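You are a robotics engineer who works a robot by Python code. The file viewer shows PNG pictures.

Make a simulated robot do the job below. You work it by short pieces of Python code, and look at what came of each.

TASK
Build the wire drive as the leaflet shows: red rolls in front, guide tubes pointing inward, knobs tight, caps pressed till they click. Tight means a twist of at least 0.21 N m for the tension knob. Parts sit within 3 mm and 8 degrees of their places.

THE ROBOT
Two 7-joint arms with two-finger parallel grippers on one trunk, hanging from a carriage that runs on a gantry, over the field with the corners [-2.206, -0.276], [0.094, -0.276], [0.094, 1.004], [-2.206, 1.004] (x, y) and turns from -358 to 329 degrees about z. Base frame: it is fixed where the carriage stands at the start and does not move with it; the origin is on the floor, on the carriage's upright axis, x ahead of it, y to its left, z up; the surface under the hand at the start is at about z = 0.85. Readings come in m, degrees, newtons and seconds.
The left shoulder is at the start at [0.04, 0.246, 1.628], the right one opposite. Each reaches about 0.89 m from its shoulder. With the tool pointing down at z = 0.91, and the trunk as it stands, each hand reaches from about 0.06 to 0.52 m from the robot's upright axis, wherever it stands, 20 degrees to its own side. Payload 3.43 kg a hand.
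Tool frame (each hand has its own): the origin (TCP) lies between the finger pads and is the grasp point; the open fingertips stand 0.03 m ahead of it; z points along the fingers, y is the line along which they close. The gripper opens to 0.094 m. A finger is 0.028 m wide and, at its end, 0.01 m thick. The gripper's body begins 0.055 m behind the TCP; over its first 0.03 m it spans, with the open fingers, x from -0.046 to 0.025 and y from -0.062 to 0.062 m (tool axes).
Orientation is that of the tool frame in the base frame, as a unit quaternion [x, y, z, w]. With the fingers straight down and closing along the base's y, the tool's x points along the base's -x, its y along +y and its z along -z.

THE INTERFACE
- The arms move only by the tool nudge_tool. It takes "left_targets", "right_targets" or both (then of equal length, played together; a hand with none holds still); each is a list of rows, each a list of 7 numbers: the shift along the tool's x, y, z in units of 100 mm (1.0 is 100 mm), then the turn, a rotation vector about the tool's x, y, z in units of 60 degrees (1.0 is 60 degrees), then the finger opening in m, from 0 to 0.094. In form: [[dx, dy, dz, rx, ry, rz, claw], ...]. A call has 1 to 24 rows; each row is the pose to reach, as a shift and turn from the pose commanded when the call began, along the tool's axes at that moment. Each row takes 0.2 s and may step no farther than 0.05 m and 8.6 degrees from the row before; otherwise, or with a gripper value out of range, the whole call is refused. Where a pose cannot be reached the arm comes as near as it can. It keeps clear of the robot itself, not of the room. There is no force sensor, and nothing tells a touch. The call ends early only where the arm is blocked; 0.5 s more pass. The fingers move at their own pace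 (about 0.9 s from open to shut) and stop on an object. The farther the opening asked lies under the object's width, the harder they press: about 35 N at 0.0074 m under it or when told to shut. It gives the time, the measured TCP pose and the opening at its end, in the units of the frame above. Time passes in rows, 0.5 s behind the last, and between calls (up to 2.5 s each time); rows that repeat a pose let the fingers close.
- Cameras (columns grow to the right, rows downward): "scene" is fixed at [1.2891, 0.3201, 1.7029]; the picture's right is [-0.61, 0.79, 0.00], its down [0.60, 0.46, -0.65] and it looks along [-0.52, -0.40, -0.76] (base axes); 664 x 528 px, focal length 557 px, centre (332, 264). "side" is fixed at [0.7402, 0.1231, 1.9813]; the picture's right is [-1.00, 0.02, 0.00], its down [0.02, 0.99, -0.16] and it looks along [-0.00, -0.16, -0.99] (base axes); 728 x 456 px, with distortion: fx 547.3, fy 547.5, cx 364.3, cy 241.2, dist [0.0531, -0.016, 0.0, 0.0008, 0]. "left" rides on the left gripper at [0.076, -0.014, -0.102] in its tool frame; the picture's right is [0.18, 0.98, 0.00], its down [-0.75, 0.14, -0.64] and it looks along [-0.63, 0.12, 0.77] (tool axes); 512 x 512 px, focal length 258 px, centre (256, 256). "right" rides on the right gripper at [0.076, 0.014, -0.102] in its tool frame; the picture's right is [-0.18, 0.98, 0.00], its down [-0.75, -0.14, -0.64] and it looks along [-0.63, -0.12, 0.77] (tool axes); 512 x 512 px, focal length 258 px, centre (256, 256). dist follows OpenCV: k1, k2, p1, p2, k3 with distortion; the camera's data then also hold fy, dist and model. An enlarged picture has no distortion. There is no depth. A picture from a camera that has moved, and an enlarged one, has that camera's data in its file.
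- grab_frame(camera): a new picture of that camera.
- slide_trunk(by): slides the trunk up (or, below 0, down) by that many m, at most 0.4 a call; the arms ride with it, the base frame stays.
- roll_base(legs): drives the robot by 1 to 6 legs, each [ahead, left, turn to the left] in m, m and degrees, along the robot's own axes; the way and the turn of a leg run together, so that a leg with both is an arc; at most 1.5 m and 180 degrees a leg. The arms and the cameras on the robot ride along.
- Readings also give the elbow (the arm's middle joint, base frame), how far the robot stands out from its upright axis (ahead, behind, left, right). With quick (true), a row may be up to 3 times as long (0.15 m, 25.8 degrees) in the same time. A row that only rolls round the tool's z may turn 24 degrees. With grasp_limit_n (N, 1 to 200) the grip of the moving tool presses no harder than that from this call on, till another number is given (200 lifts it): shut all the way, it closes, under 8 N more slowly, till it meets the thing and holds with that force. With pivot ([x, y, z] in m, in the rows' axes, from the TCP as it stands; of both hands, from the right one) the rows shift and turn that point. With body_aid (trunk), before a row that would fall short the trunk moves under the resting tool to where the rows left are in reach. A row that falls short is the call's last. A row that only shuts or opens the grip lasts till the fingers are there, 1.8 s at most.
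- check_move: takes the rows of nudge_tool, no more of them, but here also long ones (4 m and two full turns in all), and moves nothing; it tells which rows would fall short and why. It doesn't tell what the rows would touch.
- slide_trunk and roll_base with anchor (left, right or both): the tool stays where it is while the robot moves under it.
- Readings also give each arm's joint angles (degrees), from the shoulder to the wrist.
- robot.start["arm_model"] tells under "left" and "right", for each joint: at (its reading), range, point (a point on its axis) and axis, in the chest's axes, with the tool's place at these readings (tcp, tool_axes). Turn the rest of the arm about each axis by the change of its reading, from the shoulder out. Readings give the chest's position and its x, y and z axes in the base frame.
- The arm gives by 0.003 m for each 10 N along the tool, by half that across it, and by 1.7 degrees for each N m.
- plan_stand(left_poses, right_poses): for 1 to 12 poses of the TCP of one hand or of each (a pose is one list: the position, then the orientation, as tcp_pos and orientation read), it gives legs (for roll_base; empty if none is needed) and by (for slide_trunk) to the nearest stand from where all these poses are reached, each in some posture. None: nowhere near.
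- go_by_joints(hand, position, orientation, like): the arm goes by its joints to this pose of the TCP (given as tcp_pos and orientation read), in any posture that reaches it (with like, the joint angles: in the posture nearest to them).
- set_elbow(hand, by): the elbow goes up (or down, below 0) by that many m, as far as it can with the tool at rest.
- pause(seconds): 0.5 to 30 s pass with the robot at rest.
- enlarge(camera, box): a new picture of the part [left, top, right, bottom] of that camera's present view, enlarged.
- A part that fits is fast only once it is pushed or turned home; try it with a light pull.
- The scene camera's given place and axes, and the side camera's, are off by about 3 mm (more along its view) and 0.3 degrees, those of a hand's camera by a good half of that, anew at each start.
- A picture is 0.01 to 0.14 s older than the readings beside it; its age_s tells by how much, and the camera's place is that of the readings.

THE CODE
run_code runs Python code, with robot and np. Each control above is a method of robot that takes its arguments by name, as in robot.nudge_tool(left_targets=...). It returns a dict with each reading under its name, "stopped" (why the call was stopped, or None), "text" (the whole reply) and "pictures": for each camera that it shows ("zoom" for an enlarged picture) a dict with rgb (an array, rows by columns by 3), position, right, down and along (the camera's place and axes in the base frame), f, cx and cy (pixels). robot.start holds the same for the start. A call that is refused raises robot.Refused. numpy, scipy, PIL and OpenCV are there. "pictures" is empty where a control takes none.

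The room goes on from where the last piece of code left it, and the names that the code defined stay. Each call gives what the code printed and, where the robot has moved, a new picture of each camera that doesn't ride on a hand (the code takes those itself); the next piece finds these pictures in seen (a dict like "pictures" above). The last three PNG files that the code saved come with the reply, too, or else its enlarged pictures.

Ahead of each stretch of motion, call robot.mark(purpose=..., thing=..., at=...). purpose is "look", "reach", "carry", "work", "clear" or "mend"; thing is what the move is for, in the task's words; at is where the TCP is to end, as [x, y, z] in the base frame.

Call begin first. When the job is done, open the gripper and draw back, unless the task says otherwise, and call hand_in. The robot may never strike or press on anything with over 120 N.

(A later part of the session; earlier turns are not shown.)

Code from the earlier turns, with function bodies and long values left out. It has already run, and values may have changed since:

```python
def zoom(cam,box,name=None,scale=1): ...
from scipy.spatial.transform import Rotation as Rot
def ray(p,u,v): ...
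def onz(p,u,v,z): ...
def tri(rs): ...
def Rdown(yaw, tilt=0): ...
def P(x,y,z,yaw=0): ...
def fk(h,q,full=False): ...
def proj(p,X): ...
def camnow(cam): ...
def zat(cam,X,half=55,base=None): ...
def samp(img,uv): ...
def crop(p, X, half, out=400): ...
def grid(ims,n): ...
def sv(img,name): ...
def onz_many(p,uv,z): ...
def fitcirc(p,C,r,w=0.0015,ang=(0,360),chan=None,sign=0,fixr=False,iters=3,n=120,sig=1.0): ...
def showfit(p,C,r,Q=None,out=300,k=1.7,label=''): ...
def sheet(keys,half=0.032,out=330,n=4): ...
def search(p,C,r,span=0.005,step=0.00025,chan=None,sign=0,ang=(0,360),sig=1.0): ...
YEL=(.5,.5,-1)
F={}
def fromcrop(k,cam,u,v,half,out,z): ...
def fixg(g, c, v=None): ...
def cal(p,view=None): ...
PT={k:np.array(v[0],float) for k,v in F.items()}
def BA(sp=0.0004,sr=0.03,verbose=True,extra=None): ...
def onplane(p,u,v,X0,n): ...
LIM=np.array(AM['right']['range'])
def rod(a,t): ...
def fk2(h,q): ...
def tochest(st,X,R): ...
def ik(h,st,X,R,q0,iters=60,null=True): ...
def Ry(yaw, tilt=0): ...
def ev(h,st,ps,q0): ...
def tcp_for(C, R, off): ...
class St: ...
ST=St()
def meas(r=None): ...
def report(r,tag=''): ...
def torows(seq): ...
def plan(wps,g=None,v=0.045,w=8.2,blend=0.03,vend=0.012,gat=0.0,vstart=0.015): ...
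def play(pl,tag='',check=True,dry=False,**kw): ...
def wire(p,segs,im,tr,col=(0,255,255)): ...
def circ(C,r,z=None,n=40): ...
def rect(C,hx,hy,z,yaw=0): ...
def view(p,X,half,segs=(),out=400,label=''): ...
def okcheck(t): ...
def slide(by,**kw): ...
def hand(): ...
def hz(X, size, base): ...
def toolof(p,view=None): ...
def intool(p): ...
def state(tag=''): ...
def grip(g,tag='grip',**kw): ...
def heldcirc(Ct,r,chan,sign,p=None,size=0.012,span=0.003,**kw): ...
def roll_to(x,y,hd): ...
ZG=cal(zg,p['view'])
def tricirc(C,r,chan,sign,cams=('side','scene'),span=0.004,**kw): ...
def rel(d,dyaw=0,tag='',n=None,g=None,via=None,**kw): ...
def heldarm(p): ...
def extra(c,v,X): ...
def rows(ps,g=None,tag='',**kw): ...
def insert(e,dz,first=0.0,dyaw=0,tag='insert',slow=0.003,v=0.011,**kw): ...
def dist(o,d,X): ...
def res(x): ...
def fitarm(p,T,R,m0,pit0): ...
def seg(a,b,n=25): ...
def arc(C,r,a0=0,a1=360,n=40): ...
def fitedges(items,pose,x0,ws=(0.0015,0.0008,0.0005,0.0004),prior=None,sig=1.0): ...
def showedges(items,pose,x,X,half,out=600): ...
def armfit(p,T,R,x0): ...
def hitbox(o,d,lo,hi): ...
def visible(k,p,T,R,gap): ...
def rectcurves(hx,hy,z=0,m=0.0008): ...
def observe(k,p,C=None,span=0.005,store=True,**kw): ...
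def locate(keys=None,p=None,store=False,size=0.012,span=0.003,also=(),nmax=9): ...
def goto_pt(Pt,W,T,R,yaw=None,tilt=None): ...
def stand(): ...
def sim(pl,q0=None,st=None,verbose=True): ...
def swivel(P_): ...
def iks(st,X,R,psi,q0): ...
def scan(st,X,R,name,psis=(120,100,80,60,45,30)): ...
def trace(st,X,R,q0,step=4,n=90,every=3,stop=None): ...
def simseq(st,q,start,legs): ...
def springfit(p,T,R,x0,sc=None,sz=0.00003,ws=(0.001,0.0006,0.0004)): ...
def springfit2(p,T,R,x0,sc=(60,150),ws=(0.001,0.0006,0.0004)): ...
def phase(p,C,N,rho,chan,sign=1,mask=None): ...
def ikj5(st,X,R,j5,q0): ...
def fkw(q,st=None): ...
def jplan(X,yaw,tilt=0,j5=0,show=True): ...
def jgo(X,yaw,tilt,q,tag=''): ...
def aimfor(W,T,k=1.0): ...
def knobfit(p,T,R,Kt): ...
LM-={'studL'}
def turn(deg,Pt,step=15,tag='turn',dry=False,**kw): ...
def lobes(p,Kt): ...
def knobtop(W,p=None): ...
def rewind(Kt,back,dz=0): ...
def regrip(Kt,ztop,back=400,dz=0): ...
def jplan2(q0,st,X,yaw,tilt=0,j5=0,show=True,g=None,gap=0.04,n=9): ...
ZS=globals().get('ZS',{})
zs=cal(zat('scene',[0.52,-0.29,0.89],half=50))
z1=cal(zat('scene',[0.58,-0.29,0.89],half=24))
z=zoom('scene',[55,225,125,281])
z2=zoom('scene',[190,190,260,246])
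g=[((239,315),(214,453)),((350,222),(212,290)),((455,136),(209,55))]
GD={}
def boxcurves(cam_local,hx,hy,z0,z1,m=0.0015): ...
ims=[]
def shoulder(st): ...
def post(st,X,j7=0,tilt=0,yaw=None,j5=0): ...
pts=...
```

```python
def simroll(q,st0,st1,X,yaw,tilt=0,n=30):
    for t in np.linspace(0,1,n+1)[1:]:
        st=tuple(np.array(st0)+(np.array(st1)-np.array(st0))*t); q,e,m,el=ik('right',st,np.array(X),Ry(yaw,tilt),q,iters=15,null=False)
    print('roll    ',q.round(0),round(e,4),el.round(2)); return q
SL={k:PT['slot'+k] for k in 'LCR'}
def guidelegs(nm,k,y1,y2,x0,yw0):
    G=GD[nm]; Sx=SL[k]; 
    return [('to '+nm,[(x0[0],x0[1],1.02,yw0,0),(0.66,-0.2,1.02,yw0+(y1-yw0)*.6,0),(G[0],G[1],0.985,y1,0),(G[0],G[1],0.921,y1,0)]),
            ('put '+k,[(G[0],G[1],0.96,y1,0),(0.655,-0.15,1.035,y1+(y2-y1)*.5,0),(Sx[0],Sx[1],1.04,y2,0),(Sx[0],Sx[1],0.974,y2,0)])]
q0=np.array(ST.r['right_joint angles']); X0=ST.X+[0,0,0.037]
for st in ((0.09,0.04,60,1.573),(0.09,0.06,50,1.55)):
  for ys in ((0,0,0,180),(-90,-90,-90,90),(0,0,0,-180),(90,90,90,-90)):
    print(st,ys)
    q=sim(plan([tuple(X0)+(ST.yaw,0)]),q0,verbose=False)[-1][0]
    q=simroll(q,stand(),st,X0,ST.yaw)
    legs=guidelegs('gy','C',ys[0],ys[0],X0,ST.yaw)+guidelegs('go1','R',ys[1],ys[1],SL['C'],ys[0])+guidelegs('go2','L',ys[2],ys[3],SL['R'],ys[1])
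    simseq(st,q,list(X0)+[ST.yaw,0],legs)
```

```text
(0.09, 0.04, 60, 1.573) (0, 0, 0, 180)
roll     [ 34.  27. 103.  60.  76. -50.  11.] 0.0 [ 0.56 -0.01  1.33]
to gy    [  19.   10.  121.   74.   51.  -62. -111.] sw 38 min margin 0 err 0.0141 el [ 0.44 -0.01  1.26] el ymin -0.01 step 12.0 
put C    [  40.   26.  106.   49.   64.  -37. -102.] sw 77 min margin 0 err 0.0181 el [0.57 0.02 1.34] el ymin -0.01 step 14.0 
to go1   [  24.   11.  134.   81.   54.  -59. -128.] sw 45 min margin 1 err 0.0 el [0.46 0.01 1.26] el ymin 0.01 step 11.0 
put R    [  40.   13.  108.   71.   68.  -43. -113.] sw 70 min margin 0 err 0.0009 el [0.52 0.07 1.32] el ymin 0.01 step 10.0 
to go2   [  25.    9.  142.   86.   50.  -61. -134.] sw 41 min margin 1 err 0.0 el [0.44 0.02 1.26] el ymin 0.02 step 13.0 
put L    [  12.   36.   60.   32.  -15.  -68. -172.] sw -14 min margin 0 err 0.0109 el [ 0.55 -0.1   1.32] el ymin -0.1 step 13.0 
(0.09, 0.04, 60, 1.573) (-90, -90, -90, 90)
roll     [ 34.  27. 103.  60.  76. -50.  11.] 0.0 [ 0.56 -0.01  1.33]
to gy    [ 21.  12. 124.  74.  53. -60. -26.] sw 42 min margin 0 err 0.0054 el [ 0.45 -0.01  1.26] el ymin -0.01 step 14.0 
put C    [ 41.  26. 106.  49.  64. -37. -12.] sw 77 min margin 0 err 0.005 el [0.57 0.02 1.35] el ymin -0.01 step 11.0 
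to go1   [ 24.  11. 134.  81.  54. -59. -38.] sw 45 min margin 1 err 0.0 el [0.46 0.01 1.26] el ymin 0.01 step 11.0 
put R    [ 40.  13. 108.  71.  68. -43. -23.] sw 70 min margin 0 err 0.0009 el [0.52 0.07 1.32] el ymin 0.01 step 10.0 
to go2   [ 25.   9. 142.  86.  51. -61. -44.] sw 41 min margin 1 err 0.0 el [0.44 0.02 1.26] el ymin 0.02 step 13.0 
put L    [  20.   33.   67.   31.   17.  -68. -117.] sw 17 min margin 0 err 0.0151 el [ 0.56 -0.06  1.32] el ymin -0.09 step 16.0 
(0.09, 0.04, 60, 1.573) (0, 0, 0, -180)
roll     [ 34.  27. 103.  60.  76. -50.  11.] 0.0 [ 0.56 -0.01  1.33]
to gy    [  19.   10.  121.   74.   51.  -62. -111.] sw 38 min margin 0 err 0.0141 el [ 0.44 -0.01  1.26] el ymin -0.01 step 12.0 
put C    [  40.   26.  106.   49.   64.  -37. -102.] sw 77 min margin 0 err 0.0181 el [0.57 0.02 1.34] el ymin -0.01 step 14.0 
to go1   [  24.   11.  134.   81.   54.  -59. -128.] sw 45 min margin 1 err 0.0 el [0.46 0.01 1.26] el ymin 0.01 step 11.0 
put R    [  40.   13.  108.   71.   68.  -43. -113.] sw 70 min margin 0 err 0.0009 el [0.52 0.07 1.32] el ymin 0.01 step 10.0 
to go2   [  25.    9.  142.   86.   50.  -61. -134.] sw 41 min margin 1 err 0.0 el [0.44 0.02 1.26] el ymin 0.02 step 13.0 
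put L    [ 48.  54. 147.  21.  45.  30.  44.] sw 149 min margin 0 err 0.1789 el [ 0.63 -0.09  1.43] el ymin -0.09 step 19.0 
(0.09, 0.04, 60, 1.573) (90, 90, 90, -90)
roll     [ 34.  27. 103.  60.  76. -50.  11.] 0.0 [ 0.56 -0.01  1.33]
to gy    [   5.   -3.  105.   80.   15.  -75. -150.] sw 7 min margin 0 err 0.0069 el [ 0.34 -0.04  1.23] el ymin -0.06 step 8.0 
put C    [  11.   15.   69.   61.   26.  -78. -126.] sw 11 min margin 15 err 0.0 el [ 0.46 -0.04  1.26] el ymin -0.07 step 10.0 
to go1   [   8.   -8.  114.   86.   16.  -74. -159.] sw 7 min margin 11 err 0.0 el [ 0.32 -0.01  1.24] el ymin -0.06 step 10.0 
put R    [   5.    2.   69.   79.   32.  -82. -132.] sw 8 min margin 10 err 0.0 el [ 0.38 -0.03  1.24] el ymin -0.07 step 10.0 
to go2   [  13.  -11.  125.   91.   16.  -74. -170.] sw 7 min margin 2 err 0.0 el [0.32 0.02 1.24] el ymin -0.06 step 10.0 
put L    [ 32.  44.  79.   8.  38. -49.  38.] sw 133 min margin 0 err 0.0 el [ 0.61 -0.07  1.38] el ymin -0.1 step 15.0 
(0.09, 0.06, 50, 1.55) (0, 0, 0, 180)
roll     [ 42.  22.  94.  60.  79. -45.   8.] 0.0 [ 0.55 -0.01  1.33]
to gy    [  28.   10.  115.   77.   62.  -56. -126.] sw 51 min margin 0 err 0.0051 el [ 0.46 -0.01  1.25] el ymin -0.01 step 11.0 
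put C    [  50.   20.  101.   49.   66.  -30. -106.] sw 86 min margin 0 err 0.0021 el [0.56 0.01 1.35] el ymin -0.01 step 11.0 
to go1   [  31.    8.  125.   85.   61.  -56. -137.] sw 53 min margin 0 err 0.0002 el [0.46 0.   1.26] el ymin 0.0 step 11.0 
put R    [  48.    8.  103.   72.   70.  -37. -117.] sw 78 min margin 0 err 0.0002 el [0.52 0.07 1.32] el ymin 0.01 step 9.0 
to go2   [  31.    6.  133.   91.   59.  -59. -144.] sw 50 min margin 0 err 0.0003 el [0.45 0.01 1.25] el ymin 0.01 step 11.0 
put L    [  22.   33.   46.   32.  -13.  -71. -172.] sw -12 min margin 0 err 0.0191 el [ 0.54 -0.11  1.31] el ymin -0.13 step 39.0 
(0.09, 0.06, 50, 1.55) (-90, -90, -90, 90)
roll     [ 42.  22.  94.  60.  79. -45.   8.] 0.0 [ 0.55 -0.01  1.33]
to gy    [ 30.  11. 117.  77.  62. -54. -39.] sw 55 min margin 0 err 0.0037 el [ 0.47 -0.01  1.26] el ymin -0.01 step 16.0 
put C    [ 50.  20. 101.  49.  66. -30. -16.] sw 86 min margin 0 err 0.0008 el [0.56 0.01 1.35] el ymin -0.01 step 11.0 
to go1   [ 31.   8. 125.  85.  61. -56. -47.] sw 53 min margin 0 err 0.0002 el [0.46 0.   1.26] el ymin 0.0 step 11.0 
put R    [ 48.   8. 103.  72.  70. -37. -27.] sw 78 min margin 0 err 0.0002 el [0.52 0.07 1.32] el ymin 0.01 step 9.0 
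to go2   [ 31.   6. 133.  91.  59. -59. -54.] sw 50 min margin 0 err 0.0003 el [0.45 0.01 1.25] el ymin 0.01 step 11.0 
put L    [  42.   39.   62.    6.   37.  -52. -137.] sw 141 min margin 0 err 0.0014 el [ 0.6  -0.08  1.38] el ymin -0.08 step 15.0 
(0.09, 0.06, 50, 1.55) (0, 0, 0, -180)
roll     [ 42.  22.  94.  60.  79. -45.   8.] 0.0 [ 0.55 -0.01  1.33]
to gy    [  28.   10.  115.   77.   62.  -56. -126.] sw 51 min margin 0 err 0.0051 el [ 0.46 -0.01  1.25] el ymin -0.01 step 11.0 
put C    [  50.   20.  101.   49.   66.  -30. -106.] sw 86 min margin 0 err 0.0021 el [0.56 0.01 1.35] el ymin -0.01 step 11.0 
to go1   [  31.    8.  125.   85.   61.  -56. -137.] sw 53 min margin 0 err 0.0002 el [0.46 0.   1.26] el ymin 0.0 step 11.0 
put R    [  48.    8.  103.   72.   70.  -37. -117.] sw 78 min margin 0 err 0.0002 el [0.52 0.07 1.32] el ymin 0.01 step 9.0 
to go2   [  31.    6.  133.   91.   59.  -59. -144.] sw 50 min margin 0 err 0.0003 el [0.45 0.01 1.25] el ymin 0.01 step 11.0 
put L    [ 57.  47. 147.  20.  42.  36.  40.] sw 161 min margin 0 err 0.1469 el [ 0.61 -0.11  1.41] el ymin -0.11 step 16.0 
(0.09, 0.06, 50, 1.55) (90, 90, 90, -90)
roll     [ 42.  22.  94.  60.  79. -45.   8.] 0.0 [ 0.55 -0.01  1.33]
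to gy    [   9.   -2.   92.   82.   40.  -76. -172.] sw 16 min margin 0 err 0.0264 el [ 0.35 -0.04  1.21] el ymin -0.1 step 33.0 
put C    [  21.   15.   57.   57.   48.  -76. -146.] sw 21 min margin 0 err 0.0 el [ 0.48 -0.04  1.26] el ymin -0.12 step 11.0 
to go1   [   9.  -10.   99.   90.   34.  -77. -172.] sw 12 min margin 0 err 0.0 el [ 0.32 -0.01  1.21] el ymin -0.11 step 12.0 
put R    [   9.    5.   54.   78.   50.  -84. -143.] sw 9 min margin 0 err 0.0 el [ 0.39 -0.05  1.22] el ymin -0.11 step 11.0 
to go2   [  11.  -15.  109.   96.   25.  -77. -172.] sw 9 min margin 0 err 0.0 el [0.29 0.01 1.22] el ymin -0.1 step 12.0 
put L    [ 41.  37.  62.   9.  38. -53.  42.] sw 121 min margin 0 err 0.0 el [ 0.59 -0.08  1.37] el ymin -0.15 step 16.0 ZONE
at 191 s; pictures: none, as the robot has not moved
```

```python
import time, itertools
def simq(st,q,start,legs):
    sv_=(ST.X.copy(),ST.yaw,ST.tilt); ST.X=np.array(start[:3]);ST.yaw=start[3];ST.tilt=start[4]; Q=[];E=[];Z=False;EL=[]
    try:
        for nm,wps in legs:
            pl=plan(wps); o=sim(pl,q,st,verbose=False); q=o[-1][0]; Q+=[a[0] for a in o];E+=[a[1] for a in o];Z|=any(a[4] for a in o);EL+=[a[3] for a in o]
            ST.X=pl[-1][0][:3];ST.yaw=pl[-1][0][3];ST.tilt=pl[-1][0][4]
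            if max(E)>0.003: break
    finally: ST.X,ST.yaw,ST.tilt=sv_
    Q=np.array(Q); L=LIM.copy(); L[1,0]=-18; L[3,0]=12
    M=np.minimum(Q-L[:,0],L[:,1]-Q).min(0)
    return M,max(E),Z,q,np.array(EL)
def guidelegs(nm,k,y1,y2,x0,yw0,first=False):
    G=GD[nm]; Sx=SL[k]; 
    return [('to '+nm,([] if first else [(x0[0],x0[1],1.015,yw0,0)])+[(0.66,-0.2,1.01,yw0+(y1-yw0)*.6,0),(G[0],G[1],0.965,y1,0),(G[0],G[1],0.921,y1,0)]),
            ('put '+k,[(G[0],G[1],0.95,y1,0),(0.655,-0.15,1.01 if k=='R' else 1.035,y1+(y2-y1)*.5,0),(Sx[0],Sx[1],1.01 if k=='R' else 1.04,y2,0),(Sx[0],Sx[1],0.974,y2,0)])]
t0=time.time(); res=[]
import io,contextlib
for st in [(0.09,y,h,z) for (y,h) in((0.02,60),(0.06,55),(0.08,45),(0.0,50)) for z in (1.53,1.49)]:
  with contextlib.redirect_stdout(io.StringIO()):
    q=sim(plan([tuple(X0)+(ST.yaw,0)]),q0,verbose=False)[-1][0]; qa=simroll(q,stand(),st,X0,ST.yaw,n=10)
  for ys in ((90,90,90,-90),(-90,-90,-90,90),(0,0,0,180),(0,90,90,-90)):
    legs=guidelegs('gy','C',ys[0],ys[0],X0,ST.yaw,True)+guidelegs('go1','R',ys[1],ys[1],SL['C'],ys[0])+guidelegs('go2','L',ys[2],ys[3],SL['R'],ys[1])
    for j5 in (None,0):
        q=qa if j5 is None else post(st,X0,yaw=ST.yaw,j5=j5)[0]
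        M,e,Z,q,EL=simq(st,q,list(X0)+[ST.yaw,0],legs); res.append((M.min(),st,ys,j5,M.round(0),round(e,4),Z))
  if time.time()-t0>100: break
for r in sorted([r for r in res if r[5]<0.003],key=lambda r:-r[0])[:14]: print(r[1:])
print(time.time()-t0,len(res))
```

```text
((0.09, 0.06, 55, 1.49), (-90, -90, -90, 90), 0, array([67.,  1., 25., 29., 16.,  4., 69.]), np.float64(0.0), True)
((0.09, 0.06, 55, 1.53), (-90, -90, -90, 90), 0, array([64.,  1., 27., 18., 13., 10., 69.]), np.float64(0.0), True)
((0.09, 0.02, 60, 1.49), (0, 90, 90, -90), 0, array([66.,  4.,  0., 30.,  0.,  0., 69.]), np.float64(0.0026), True)
((0.09, 0.06, 55, 1.53), (90, 90, 90, -90), 0, array([47.,  2., 22., 33.,  0.,  4., 70.]), np.float64(0.0003), True)
((0.09, 0.06, 55, 1.53), (0, 0, 0, 180), 0, array([52.,  2., 22., 16.,  0.,  3., 38.]), np.float64(0.0012), True)
((0.09, 0.06, 55, 1.53), (0, 90, 90, -90), 0, array([49.,  2., 22., 33.,  0., 10., 71.]), np.float64(0.0002), True)
((0.09, 0.06, 55, 1.49), (0, 90, 90, -90), 0, array([64.,  8.,  4., 32.,  0.,  0., 71.]), np.float64(0.0), True)
((0.09, 0.08, 45, 1.53), (90, 90, 90, -90), 0, array([48.,  6., 37., 22.,  0.,  5., 68.]), np.float64(0.0006), True)
((0.09, 0.08, 45, 1.53), (0, 0, 0, 180), 0, array([48.,  6., 37.,  4.,  0.,  4., 27.]), np.float64(0.0011), True)
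((0.09, 0.08, 45, 1.53), (0, 90, 90, -90), 0, array([47.,  6., 37., 22.,  0., 10., 68.]), np.float64(0.0002), True)
((0.09, 0.08, 45, 1.49), (0, 90, 90, -90), 0, array([63.,  7., 19., 34.,  0.,  0., 68.]), np.float64(0.0), True)
((0.09, 0.08, 45, 1.53), (-90, -90, -90, 90), 0, array([63., -0., 43.,  6., 15., 11., 66.]), np.float64(0.0), True)
((0.09, 0.08, 45, 1.49), (-90, -90, -90, 90), 0, array([65., -1., 41., 21., 17.,  4., 66.]), np.float64(0.0), True)
((0.09, 0.02, 60, 1.49), (-90, -90, -90, 90), 0, array([68., -1., 20., 27., 17.,  4., 67.]), np.float64(0.0), True)
26.014920234680176 64
at 191 s; pictures: none, as the robot has not moved
```

```python
def guidelegs(nm,k,y1,y2,x0,yw0,first=False):
    G=GD[nm]; Sx=SL[k]; zh={'R':1.005,'C':1.035,'L':1.075}[k]
    return [('to '+nm,([] if first else [(x0[0],x0[1],1.015,yw0,0)])+[(0.66,-0.2,1.01,yw0+(y1-yw0)*.6,0),(G[0],G[1],0.965,y1,0),(G[0],G[1],0.921,y1,0)]),
            ('put '+k,[(G[0],G[1],0.955,y1,0),(0.655,-0.15,1.005 if k!='L' else 1.02,y1+(y2-y1)*.5,0)]+([(0.73,-0.126,1.04,y1+(y2-y1)*.7,0)] if k!='R' else [])+[(Sx[0],Sx[1],zh,y2,0)]+([(Sx[0],Sx[1],0.974,y2,0)] if k!='L' else []))]
t0=time.time(); res=[]
for st in [(0.09,y,h,z) for (y,h) in((0.02,60),(0.06,55),(0.08,45),(0.06,65)) for z in (1.573,1.605)]:
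  with contextlib.redirect_stdout(io.StringIO()):
    q=sim(plan([tuple(X0)+(ST.yaw,0)]),q0,verbose=False)[-1][0]; qa=simroll(q,stand(),st,X0,ST.yaw,n=10)
  for ys in ((90,90,90,-90),(-90,-90,-90,90),(0,0,0,180),(0,0,-180,0),(0,0,-90,90)):
    legs=guidelegs('gy','C',ys[0],ys[0],X0,ST.yaw,True)+guidelegs('go1','R',ys[1],ys[1],SL['C'],ys[0])+guidelegs('go2','L',ys[2],ys[3],SL['R'],ys[1])
    for j5 in (None,0,25):
        q=qa if j5 is None else post(st,X0,yaw=ST.yaw,j5=j5)[0]
        M,e,Z,q,EL=simq(st,q,list(X0)+[ST.yaw,0],legs); res.append((M.min(),st,ys,j5,M.round(0),round(e,4),Z))
  if time.time()-t0>100: break
for r in sorted([r for r in res if r[5]<0.003],key=lambda r:-r[0]+20*r[6])[:16]: print(r[1:])
print(time.time()-t0,len(res))
```

```text
((0.09, 0.08, 45, 1.605), (90, 90, 90, -90), 25, array([26., 17., 79., 22., 13., 27., 91.]), np.float64(0.0), False)
((0.09, 0.06, 55, 1.605), (90, 90, 90, -90), 25, array([27., 11., 65., 30., 10., 26., 93.]), np.float64(0.0), False)
((0.09, 0.06, 55, 1.605), (0, 0, -90, 90), None, array([69.,  9., 13., 34., 14., 27., 70.]), np.float64(0.0), False)
((0.09, 0.08, 45, 1.605), (90, 90, 90, -90), 0, array([16., 27., 82., 17.,  9., 29., 67.]), np.float64(0.0), False)
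((0.09, 0.08, 45, 1.605), (0, 0, -90, 90), None, array([72.,  8., 25., 25., 15., 29., 68.]), np.float64(0.0), False)
((0.09, 0.06, 65, 1.605), (0, 0, -180, 0), 25, array([50.,  8.,  8., 41., 38., 26., 90.]), np.float64(0.0), False)
((0.09, 0.08, 45, 1.605), (-90, -90, -90, 90), None, array([71.,  7., 27., 14.,  9., 28., 72.]), np.float64(0.0), False)
((0.09, 0.08, 45, 1.605), (0, 0, -180, 0), None, array([74., 10., 11., 13.,  7., 33., 91.]), np.float64(0.0), False)
((0.09, 0.06, 55, 1.605), (0, 0, 0, 180), 0, array([34.,  7., 64., 11.,  8., 31., 65.]), np.float64(0.0), False)
((0.09, 0.06, 55, 1.605), (90, 90, 90, -90), 0, array([17., 19., 68., 26.,  7., 27., 70.]), np.float64(0.0), False)
((0.09, 0.06, 55, 1.605), (-90, -90, -90, 90), None, array([68.,  8., 15., 26.,  7., 27., 76.]), np.float64(0.0), False)
((0.09, 0.02, 60, 1.605), (0, 0, -90, 90), None, array([68.,  7.,  8., 38., 13., 26., 70.]), np.float64(0.0), False)
((0.09, 0.06, 65, 1.605), (0, 0, 0, 180), None, array([65.,  7., 11., 38., 16., 26., 14.]), np.float64(0.0), False)
((0.09, 0.06, 65, 1.605), (90, 90, 90, -90), 0, array([19.,  9., 52., 29.,  7., 27., 75.]), np.float64(0.0), False)
((0.09, 0.06, 65, 1.573), (0, 0, -180, 0), 25, array([55.,  6., 11., 45., 37., 21., 90.]), np.float64(0.0), False)
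((0.09, 0.06, 65, 1.605), (90, 90, 90, -90), None, array([60.,  6., 20., 24., 17., 27., 42.]), np.float64(0.0), False)
47.76625108718872 120
at 191 s; pictures: none, as the robot has not moved
```

```python
st=(0.09,0.06,55,1.605); X0=ST.X+[0,0,0.032]; st0=list(stand()); st0[3]=1.605
qa=simroll(q0,tuple(st0),st,X0,ST.yaw); ys=(0,0,-90,90)
legs=guidelegs('gy','C',ys[0],ys[0],X0,ST.yaw,True)+guidelegs('go1','R',ys[1],ys[1],SL['C'],ys[0])+guidelegs('go2','L',ys[2],ys[3],SL['R'],ys[1])
q=simseq(st,qa,list(X0)+[ST.yaw,0],legs)
st2=(0.09,0.06,55,1.53)
q=simseq(st2,q,[SL['L'][0],SL['L'][1],1.0,90,0],[('down',[(SL['L'][0],SL['L'][1],0.974,90,0)])])
print(shoulder(st), ST.r['left_tcp_pos'], ST.r['trunk travel left (down, up)'])
print(ST.r['text'][-900:])
```

```text
roll     [ 34.  26. 101.  51.  66. -48.  21.] 0.0 [ 0.55 -0.02  1.36]
to gy    [  8.   1. 104.  70.  22. -68. -70.] sw 15 min margin 16 err 0.0 el [ 0.37 -0.04  1.27] el ymin -0.04 step 8.0 
put C    [ 20.  18.  71.  47.  36. -67. -50.] sw 26 min margin 18 err 0.0 el [ 0.49 -0.03  1.32] el ymin -0.04 step 11.0 
to go1   [ 10.  -4. 112.  77.  21. -68. -77.] sw 14 min margin 16 err 0.0 el [ 0.35 -0.01  1.27] el ymin -0.04 step 11.0 
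put R    [ 15.   5.  73.  68.  44. -71. -60.] sw 23 min margin 15 err 0.0 el [ 0.42 -0.    1.28] el ymin -0.02 step 8.0 
to go2   [ 21.   3. 134.  80.  38. -61. -26.] sw 34 min margin 13 err 0.0 el [0.4  0.01 1.28] el ymin -0.02 step 9.0 
put L    [  16.   28.   59.   52.    3.  -84. -101.] sw 1 min margin 14 err 0.0 el [ 0.52 -0.07  1.33] el ymin -0.07 step 7.0 
down     [  17.   29.   58.   45.    3.  -79. -101.] sw 1 min margin 34 err 0.0 el [ 0.53 -0.08  1.27] el ymin -0.08 step 3.0 
[ 0.3146 -0.0484  1.605 ] [0.3585, 0.4625, 1.1448] [-0.728, 0.053]
time: 190.8
left_tcp_pos: [0.3585, 0.4625, 1.1448]
left_orientation: [-0.382, 0.924, 0.0, 0.0]
left_finger_gap: 0.0943
left_joint angles: [31.1, -1.6, 0.1, 69.1, -8.0, -100.3, 8.6]
left_elbow: [0.0912, 0.2211, 1.3013]
right_tcp_pos: [0.7616, -0.2128, 0.9812]
right_orientation: [0.894, 0.448, -0.002, 0.002]
right_finger_gap: 0.0286
right_joint angles: [50.2, 3.7, 90.4, 51.4, 64.4, -31.1, 33.7]
right_elbow: [0.5112, -0.122, 1.3597]
right joints allow a turn about the tool's z of: [180.0, -360.0]
trunk travel left (down, up): [-0.728, 0.053]
robot x, y, heading: [0.09, -0.1222, 45.0]
stands out: [0.648, 0.094, 0.305, 0.596]
chest position: [0.0892, -0.12, 1.5749]
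chest axes: [[0.7077, 0.7065, -0.0001], [-0.7065, 0.7077, -0.0001], [0.0, 0.0002, 1.0]]
at 191 s; pictures: none, as the robot has not moved
```

```python
r=robot.grab_frame(camera='left'); sv(r['pictures']['left']['rgb'],'a.png'); print(r['pictures']['left']['position'],r['pictures']['left']['along'])
```

```text
[0.3149 0.3983 1.2476] [ 0.363   0.5296 -0.7667]
at 191 s; pictures: a.png
```

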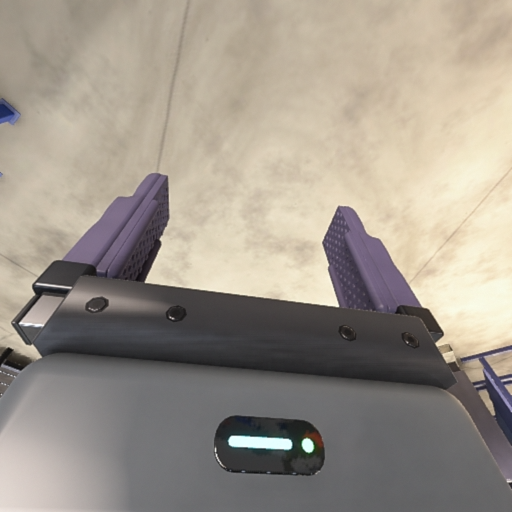

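```python
def roll_anchor(x,y,hd):
    x0,y0,h0=ST.r['robot x, y, heading']; th=np.radians(hd-h0)
    d=rod([0,0,1],-np.radians(h0))[:2,:2]@[x-x0,y-y0]
    V=np.eye(2) if abs(th)<1e-6 else np.array([[np.sin(th),-(1-np.cos(th))],[1-np.cos(th),np.sin(th)]])/th
    l=np.linalg.solve(V,d)
    r=robot.roll_base(legs=[[float(l[0]),float(l[1]),float(hd-h0)]],anchor='right')
    report(r,'roll'); print(r['robot x, y, heading'],r['chest position'],r['left_tcp_pos'],r['left_elbow']); return r
robot.mark(purpose='clear',thing='second tension knob',at=[float(v) for v in ST.X+[0,0,0.032]])
grip(0.040)
slide(0.032)
G=GD['gy']
robot.mark(purpose='reach',thing='yellow centre guide',at=[float(G[0]),float(G[1]),0.921])
r=roll_anchor(0.087,0.06,55)
print(r['text'][:300])
p,T,R=locate()
```

```text
grip t 192.0 tcp [ 0.7618 -0.2128  0.983 ] dev mm [ 0.5  0.5 -0.3] deg [-0.15 -0.2   0.08] gap 0.0397 q [50.3, 3.3, 90.5, 52.2, 64.3, -31.4, 33.7] el [ 0.51 -0.12  1.36] 
slide t 193.1 tcp [ 0.7619 -0.2137  1.0141] dev mm [ 0.6 -0.4 -1.2] deg [-0.15 -0.2   0.08] gap 0.0397 q [50.6, 3.5, 90.9, 52.2, 64.4, -31.0, 33.3] el [ 0.51 -0.12  1.39] 
chest [0.0898, -0.1188, 1.6048] [0.09, -0.1222, 45.0] [-0.76, 0.021] [0.3585, 0.4624, 1.1763]
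roll t 197.6 tcp [ 0.7602 -0.2152  1.0156] dev mm [-1.1 -1.9  0.3] deg [0.31 0.15 0.08] gap 0.0397 q [33.6, 27.4, 101.8, 48.7, 65.0, -46.9, 21.0] el [ 0.55 -0.03  1.36] 
[0.0852, 0.0623, 54.7] [0.0857, 0.0614, 1.6054] [0.2528, 0.6831, 1.1767] [0.0303, 0.3942, 1.332]
time: 197.6
left_tcp_pos: [0.2528, 0.6831, 1.1767]
left_orientation: [-0.46, 0.888, 0.001, 0.0]
left_finger_gap: 0.0943
left_joint angles: [31.1, -1.6, -0.2, 69.3, -6.7, -100.5, 7.6]
left_elbow: [0.0303, 0.3942, 1.332]
right_tcp_pos: [0.7602, -0.2152, 1.0156]
right_orientation: [0.895, 0.446, 0.0, -
 locate [ 0.7602 -0.2143  1.0152] dev [-1.05 -1.03 -0.08] [0.14 0.14 0.05] noise [ 1.4  0.  -0.8] [-0.05  0.04  0.04] ['pinR', 'pinL', 'shR', 'slotC', 'slotR', 'g2', 'yg'] max res 0.06 dropped []
at 198 s; pictures: scene, side, 1134_zoom.png, 1135_zoom.png, 1136_zoom.png
```

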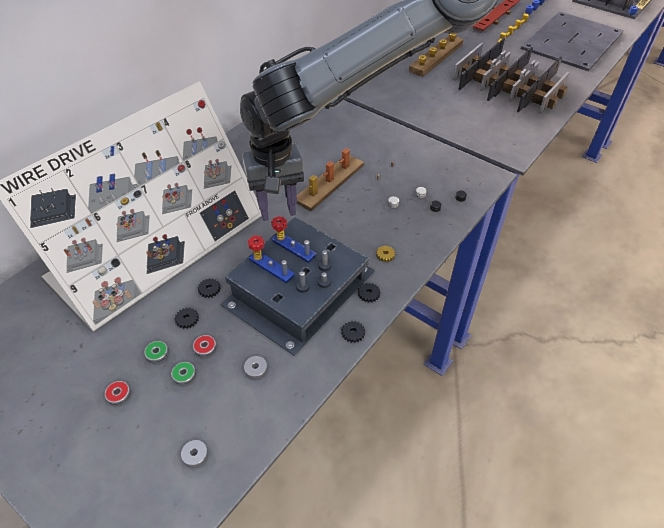

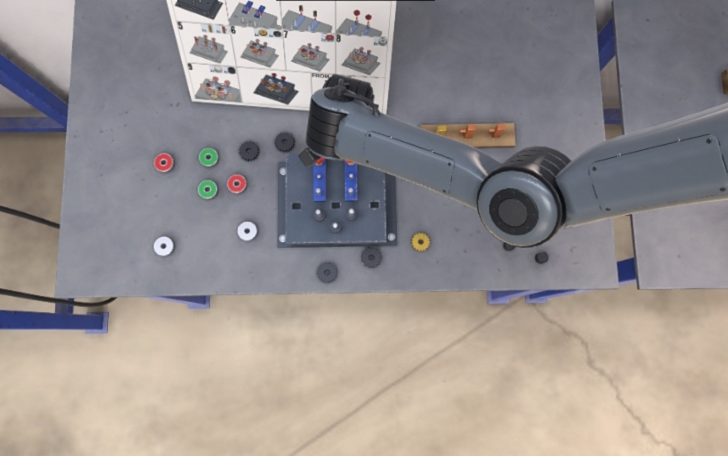

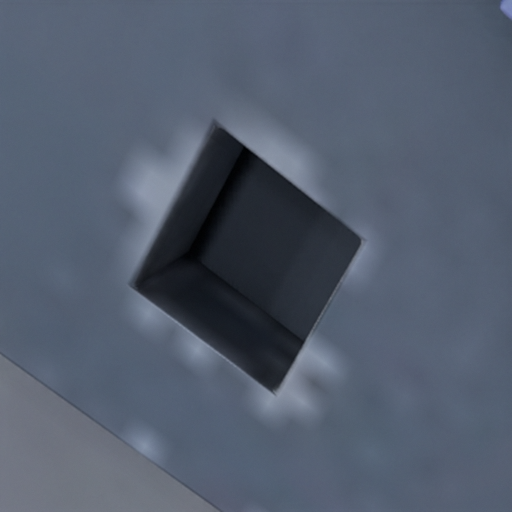

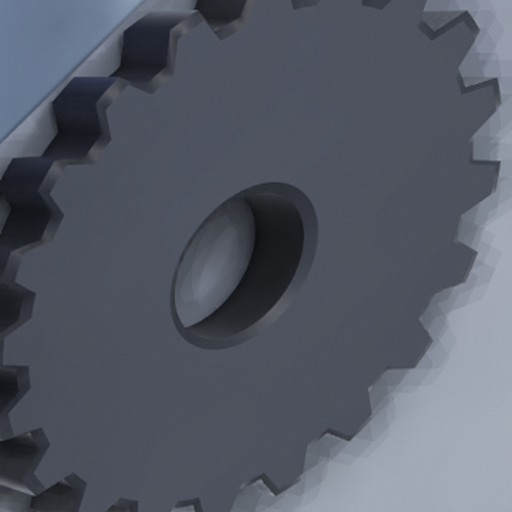

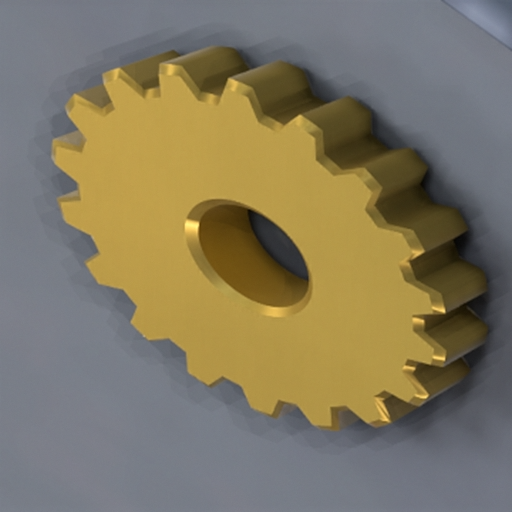

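```python
for nm,s_ in(('knobL',PT['studL']),):
    z=cal(hz([s_[0],s_[1],0.9665],0.012,p),p['view']); W_,e_=knobtop(np.array([s_[0],s_[1],0.9665]),p); print(nm,W_,e_)
pl=plan([(0.66,-0.235,1.012,-50,0),(G[0],G[1],0.985,-0.5,0),(G[0],G[1],0.950,-0.5,0)],g=0.032)
o=sim(pl,verbose=False); print(len(pl),o[-1][0].round(0),min(a[2] for a in o),any(a[4] for a in o))
play(pl,'over gy')
def guidefit(p,C0,yaw0=0,show='a.png',scene=False,zfree=False,z0=-0.03):
    z=cal(hz(np.array(C0)-[0,0,0.015],0.03,p),p.get('view')); cams=[z]+([cal(zat('scene',np.array(C0)-[0,0,0.02],half=26))] if scene else [])
    R0=rod([0,0,1],np.radians(yaw0))
    items=[(c,boxcurves(R0.T@(c['position']-C0),0.0078,0.0058,z0,0)) for c in cams]
    pose=lambda x:(C0+[x[0],x[1],x[3] if zfree else 0],rod([0,0,1],np.radians(yaw0)+x[2]))
    x,e=fitedges(items,pose,[0,0,0,0],ws=(0.003,0.0015,0.0008,0.0005,0.0004),prior=[.1,.1,1,.1])
    sv(showedges(items,pose,x,np.array(C0)-[0,0,0.015],0.03,500),show)
    return pose(x)[0],yaw0+np.degrees(x[2]),e
p=hand(); T,R=toolof(p); C,yw,e=guidefit(p,G); print(C,yw,e,'rel',(C-T)*1000, 'dev',(T+G-C-ST.X)*1000)
sv(p['rgb'],'b.png')
```

```text
knobL [ 0.825  -0.2136  0.9662] [np.float64(3.876623374484103e-07), np.float64(3.8766233754266974e-07)]
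17 [  8.   0. 101.  76.  26. -73. -71.] 17.05884482534374 False
over gy t 201.5 tcp [ 0.5743 -0.2863  0.9477] dev mm [ 1.3 -0.2 -2.3] deg [ 0.34 -0.12  0.04] gap 0.0315 q [7.1, -0.1, 101.2, 75.5, 23.6, -72.8, -68.8] el [ 0.36 -0.03  1.27] 
[ 0.5726 -0.2862  0.9075] -3.21769353081342 0.08860766392430357 rel [  0.3974   0.5384 -42.6825] dev [-0.3974 -0.5384  0.2241]
at 201 s; pictures: scene, side, a.png, b.png
```

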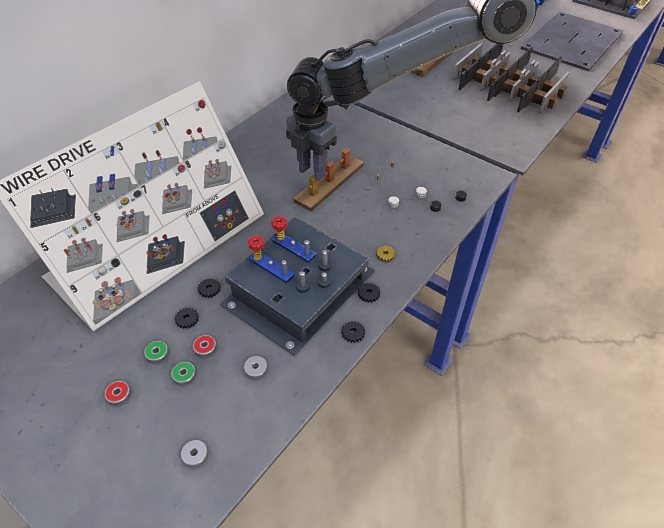

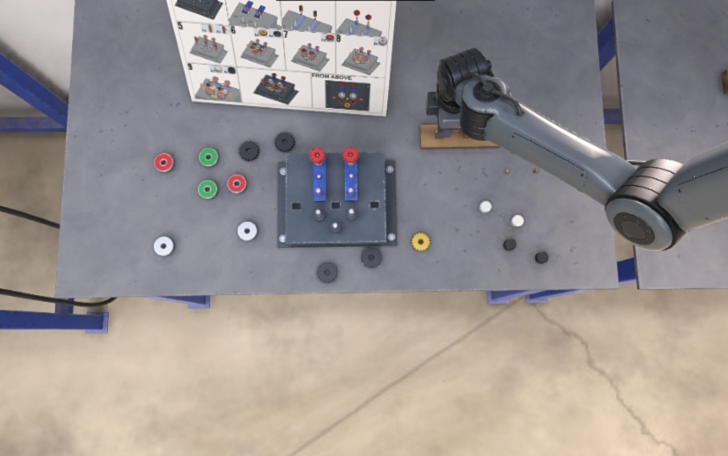

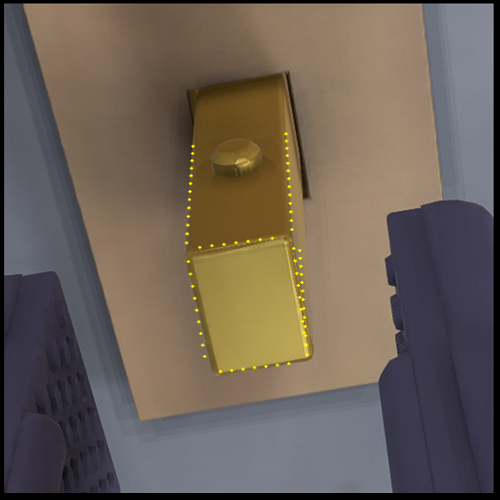

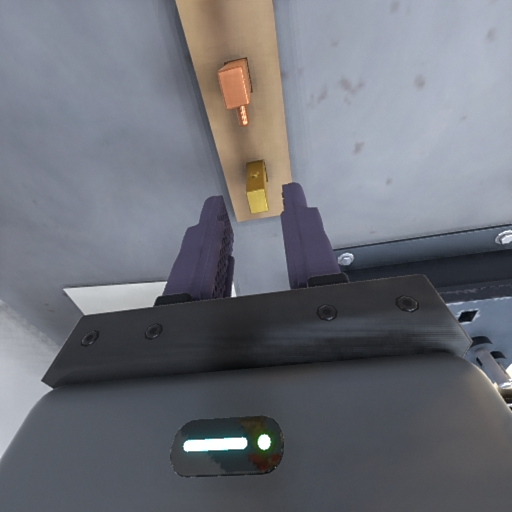

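```python
play(plan([(ST.X[0]+0.0002,ST.X[1]+0.0003,0.9184,-0.5,0)]),'at gy')
p=hand(); T,R=toolof(p); C,yw,e=guidefit(p,G); print(C,yw,e,'rel',R.T@(C-T)*1000)
```

```text
at gy t 202.3 tcp [ 0.5723 -0.2867  0.9166] dev mm [-0.9 -0.9 -1.8] deg [ 0.34 -0.12 -0.07] gap 0.0315 q [8.2, 2.7, 104.5, 67.5, 22.0, -66.7, -69.7] el [ 0.37 -0.04  1.27] 
[ 0.5737 -0.2851  0.9075] -2.975703722056517 0.07579719729163226 rel [-0.3973  0.1463  9.8621]
at 202 s; pictures: scene, side, a.png
```

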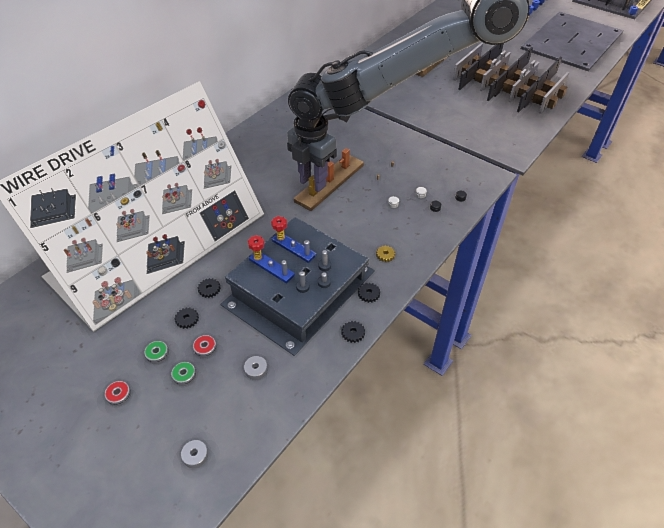

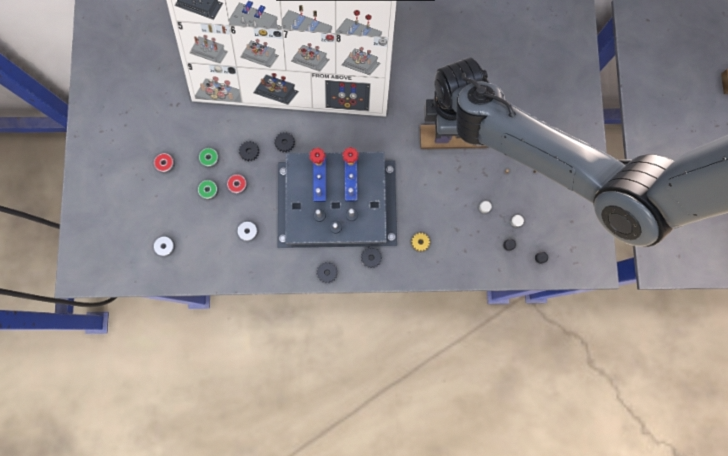

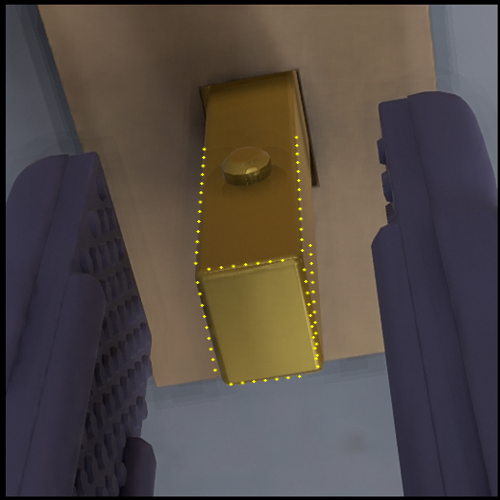

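```python
grip(0.006)
Sx=SL['C']
robot.mark(purpose='carry',thing='yellow centre guide',at=[float(Sx[0]),float(Sx[1]),0.971])
pl=plan([(ST.X[0],ST.X[1],0.965,-0.5,0),(0.655,-0.15,1.015,0,0),(0.72,-0.126,1.038,0,0),(Sx[0],Sx[1],1.038,0,0),(Sx[0],Sx[1],0.990,0,0)],blend=[0.022,0.03,0.03,0.018],vstart=0.008)
o=sim(pl,verbose=False); print(len(pl),o[-1][0].round(0),min(a[2] for a in o),any(a[4] for a in o))
play(pl,'over slotC')
LM.discard('slotC')
PT['knobL']=np.array([0.825,-0.2136,0.9663]); F['knobL']=list(F['knob2']); F['knobL'][0]=PT['knobL'].copy(); print(F['knob2'])
p,T,R=locate()
sv(p['rgb'],'b.png')
zh=cal(hz(Sx+[0,0,0.025],0.045,p),p['view']); zs=cal(zat('scene',Sx+[0,0,0.025],half=28))
sv(np.hstack([view(zh,Sx+[0,0,0.025],0.04,[rect(Sx,.0086,.0066,Sx[2])],600),view(zs,Sx+[0,0,0.025],0.04,[rect(Sx,.0086,.0066,Sx[2])],600)]),'a.png')
```

```text
grip t 203.1 tcp [ 0.5724 -0.2868  0.9167] dev mm [-0.8 -1.  -1.7] deg [ 0.34 -0.12 -0.07] gap 0.0113 q [8.2, 2.7, 104.5, 67.5, 22.0, -66.7, -69.7] el [ 0.37 -0.04  1.27] 
11 [ 20.  18.  68.  50.  37. -70. -50.] 19.126044947500695 False
over slotC t 205.8 tcp [ 0.7944 -0.1272  0.9894] dev mm [ 1.4 -1.6 -0.6] deg [0.34 0.23 0.  ] gap 0.0112 q [19.5, 18.4, 68.5, 49.5, 35.7, -70.3, -48.4] el [ 0.48 -0.03  1.32] 
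[array([ 0.5543, -0.0956,  0.864 ]), 0.0054, None, 0]
 locate [ 0.7938 -0.1276  0.9905] dev [ 0.77 -1.96  0.46] [ 0.37  0.22 -0.09] noise [-0.5 -0.6 -1.3] [-0.02 -0.01  0.05] ['shR', 'shC', 'pinR', 'slotR', 'g3'] max res 0.07 dropped [('g2', np.float64(2.62))]
at 206 s; pictures: scene, side, b.png, a.png
```

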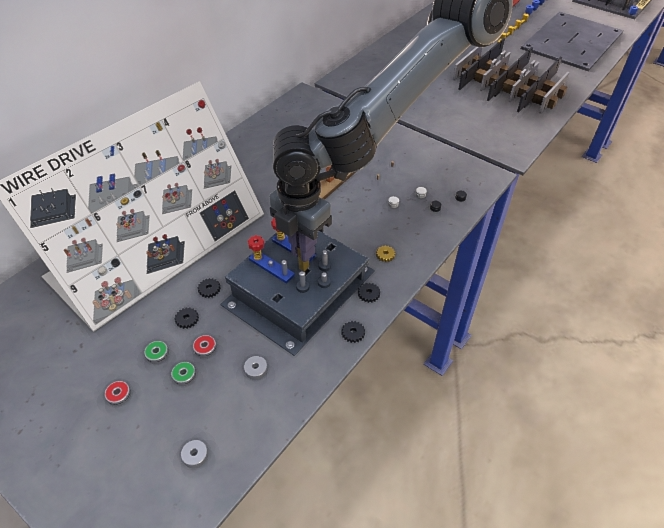

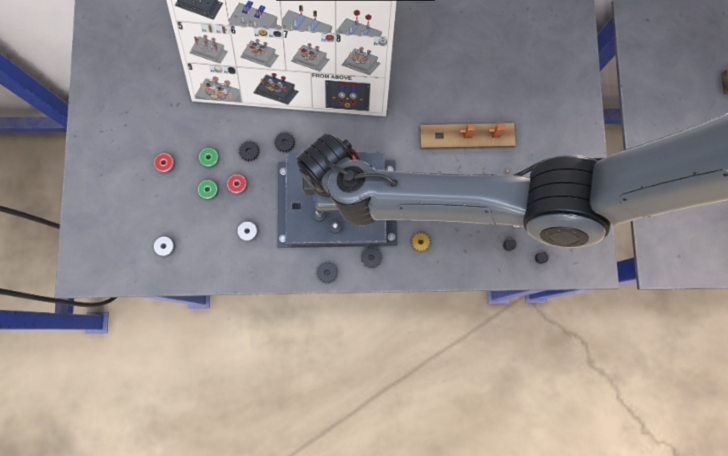

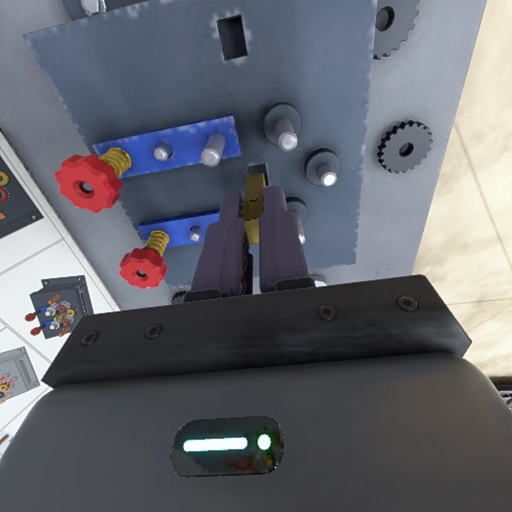

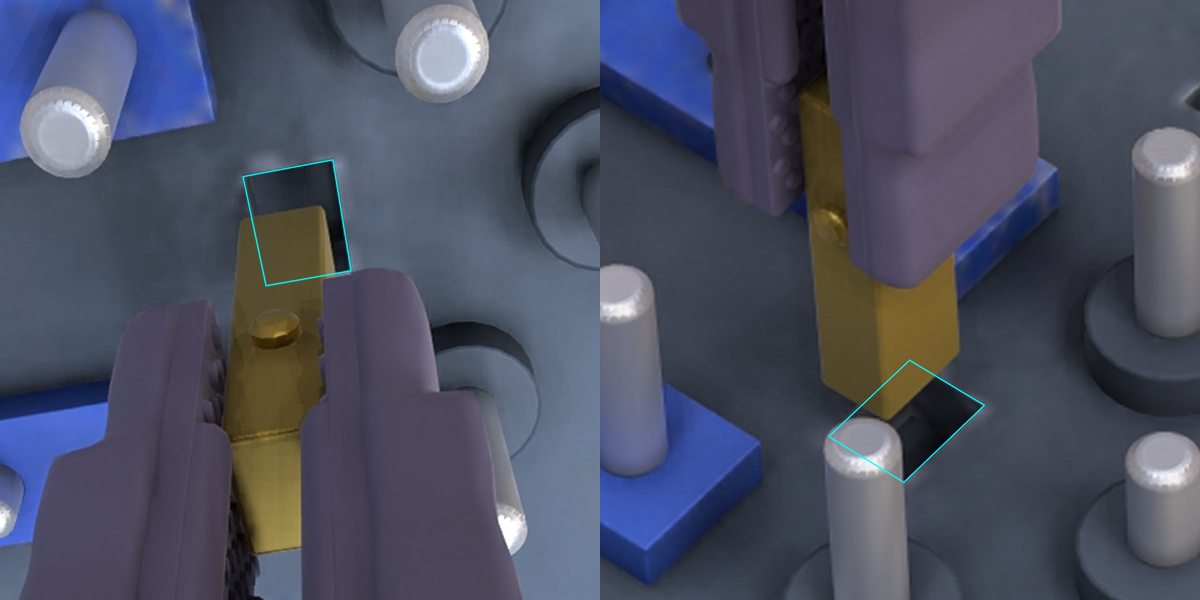

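```python
def footcurves(c,hx=0.008,hy=0.006,h=0.022,m=0.0015,ch=None):
    cs=[]; vis={(1,0):c[0]>hx,(-1,0):c[0]<-hx,(0,1):c[1]>hy,(0,-1):c[1]<-hy}; k=0.0002
    for sx in(1,-1):
        for sy in(1,-1):
            if vis[(sx,0)]!=vis[(0,sy)]: cs.append(seg([sx*(hx-k),sy*(hy-k),m],[sx*(hx-k),sy*(hy-k),h],22))
    for sx in(1,-1):
        if vis[(sx,0)]: cs.append(seg([sx*hx,-hy+m,0],[sx*hx,hy-m,0],16))
        if vis[(0,sx)]: cs.append(seg([-hx+m,sx*hy,0],[hx-m,sx*hy,0],18))
    return [(c_,ch) for c_ in cs] if ch is not None else cs
def heldguide(p,T,R,Bt,ch,cams=('scene',),h=0.022,ws=(0.002,0.001,0.0006,0.0004),zs=0.002,tgt=None,yaw0=0):
    B0=T+R@Bt; zz=[cal(hz(B0+[0,0,0.012],0.025,p),p['view'])]+[cal(zat(c,B0+[0,0,0.012],half=24)) for c in cams]
    Rg=R@ST.R.T@rod([0,0,1],np.radians(yaw0))
    items=[(c,footcurves(c['position']-B0,ch=ch,h=h)) for c in zz]
    pose=lambda x:(B0+x[:3],Rot.from_rotvec(x[3:6]).as_matrix()@Rg)
    x,e=fitedges(items,pose,np.zeros(6),ws=ws,prior=[.01,.01,zs,.004,.004,.01])
    sv(showedges(items,pose,x,B0+[0,0,0.008],0.022,500),'a.png')
    B,Rr=pose(x); print(' foot',B,'in tool',(R.T@(B-T)*1000).round(2),'rot',np.degrees(Rot.from_matrix(Rr).as_rotvec()).round(2),'e',round(e,3),'' if tgt is None else 'to slot %s'%((B-tgt)*1000).round(2))
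    return B,Rr
B,Rr=heldguide(p,T,R,np.array([-0.0004,0,0.0099+0.056]),YEL,tgt=Sx,zs=0.01)
```

```text
foot [ 0.794  -0.1269  0.924 ] in tool [-0.47  0.28 66.45] rot [ 0.16 -0.4   0.5 ] e 0.043 to slot [ 0.99 -1.26 11.69]
at 206 s; pictures: a.png
```

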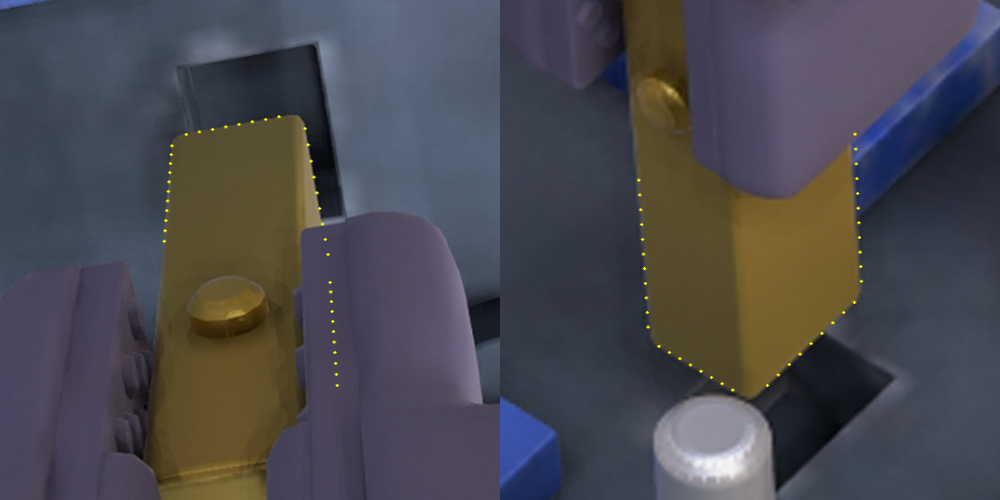

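```python
Bt=R.T@(B-T)
# arm pin R while it is in plain view
def pinobs(k,p):
    z=cal(hz(PT[k],0.012,p),p['view']); ZS.setdefault(k,[]).append(z)
pinobs('apR',p)
e=(Sx-B)[:2]*0.8
rows([(e[0],e[1],-0.004,-0.3),(e[0],e[1],-0.009,-0.3)],tag='near')
p,T,R=locate(keys=['shR','shC','pinR','slotR','g3'])
B,Rr=heldguide(p,T,R,Bt,YEL,tgt=Sx,zs=0.0005,ws=(0.001,0.0006,0.0004))
```

```text
near t 206.4 tcp [ 0.7927 -0.1245  0.9809] dev mm [ 0.5  0.1 -0.1] deg [0.34 0.34 0.41] gap 0.0112 q [19.9, 18.6, 69.3, 47.3, 34.4, -68.4, -47.6] el [ 0.49 -0.03  1.32] 
 locate [ 0.7919 -0.1249  0.9808] dev [-0.34 -0.23 -0.18] [0.36 0.29 0.33] noise [-0.3  0.7 -0.4] [ 0.04 -0.03 -0.07] ['shR', 'shC', 'pinR', 'slotR', 'g3'] max res 0.06 dropped []
 foot [ 0.792  -0.1242  0.9143] in tool [-0.46  0.23 66.52] rot [ 0.07 -0.21  0.4 ] e 0.048 to slot [-1.    1.42  1.98]
at 206 s; pictures: scene, side, a.png
```

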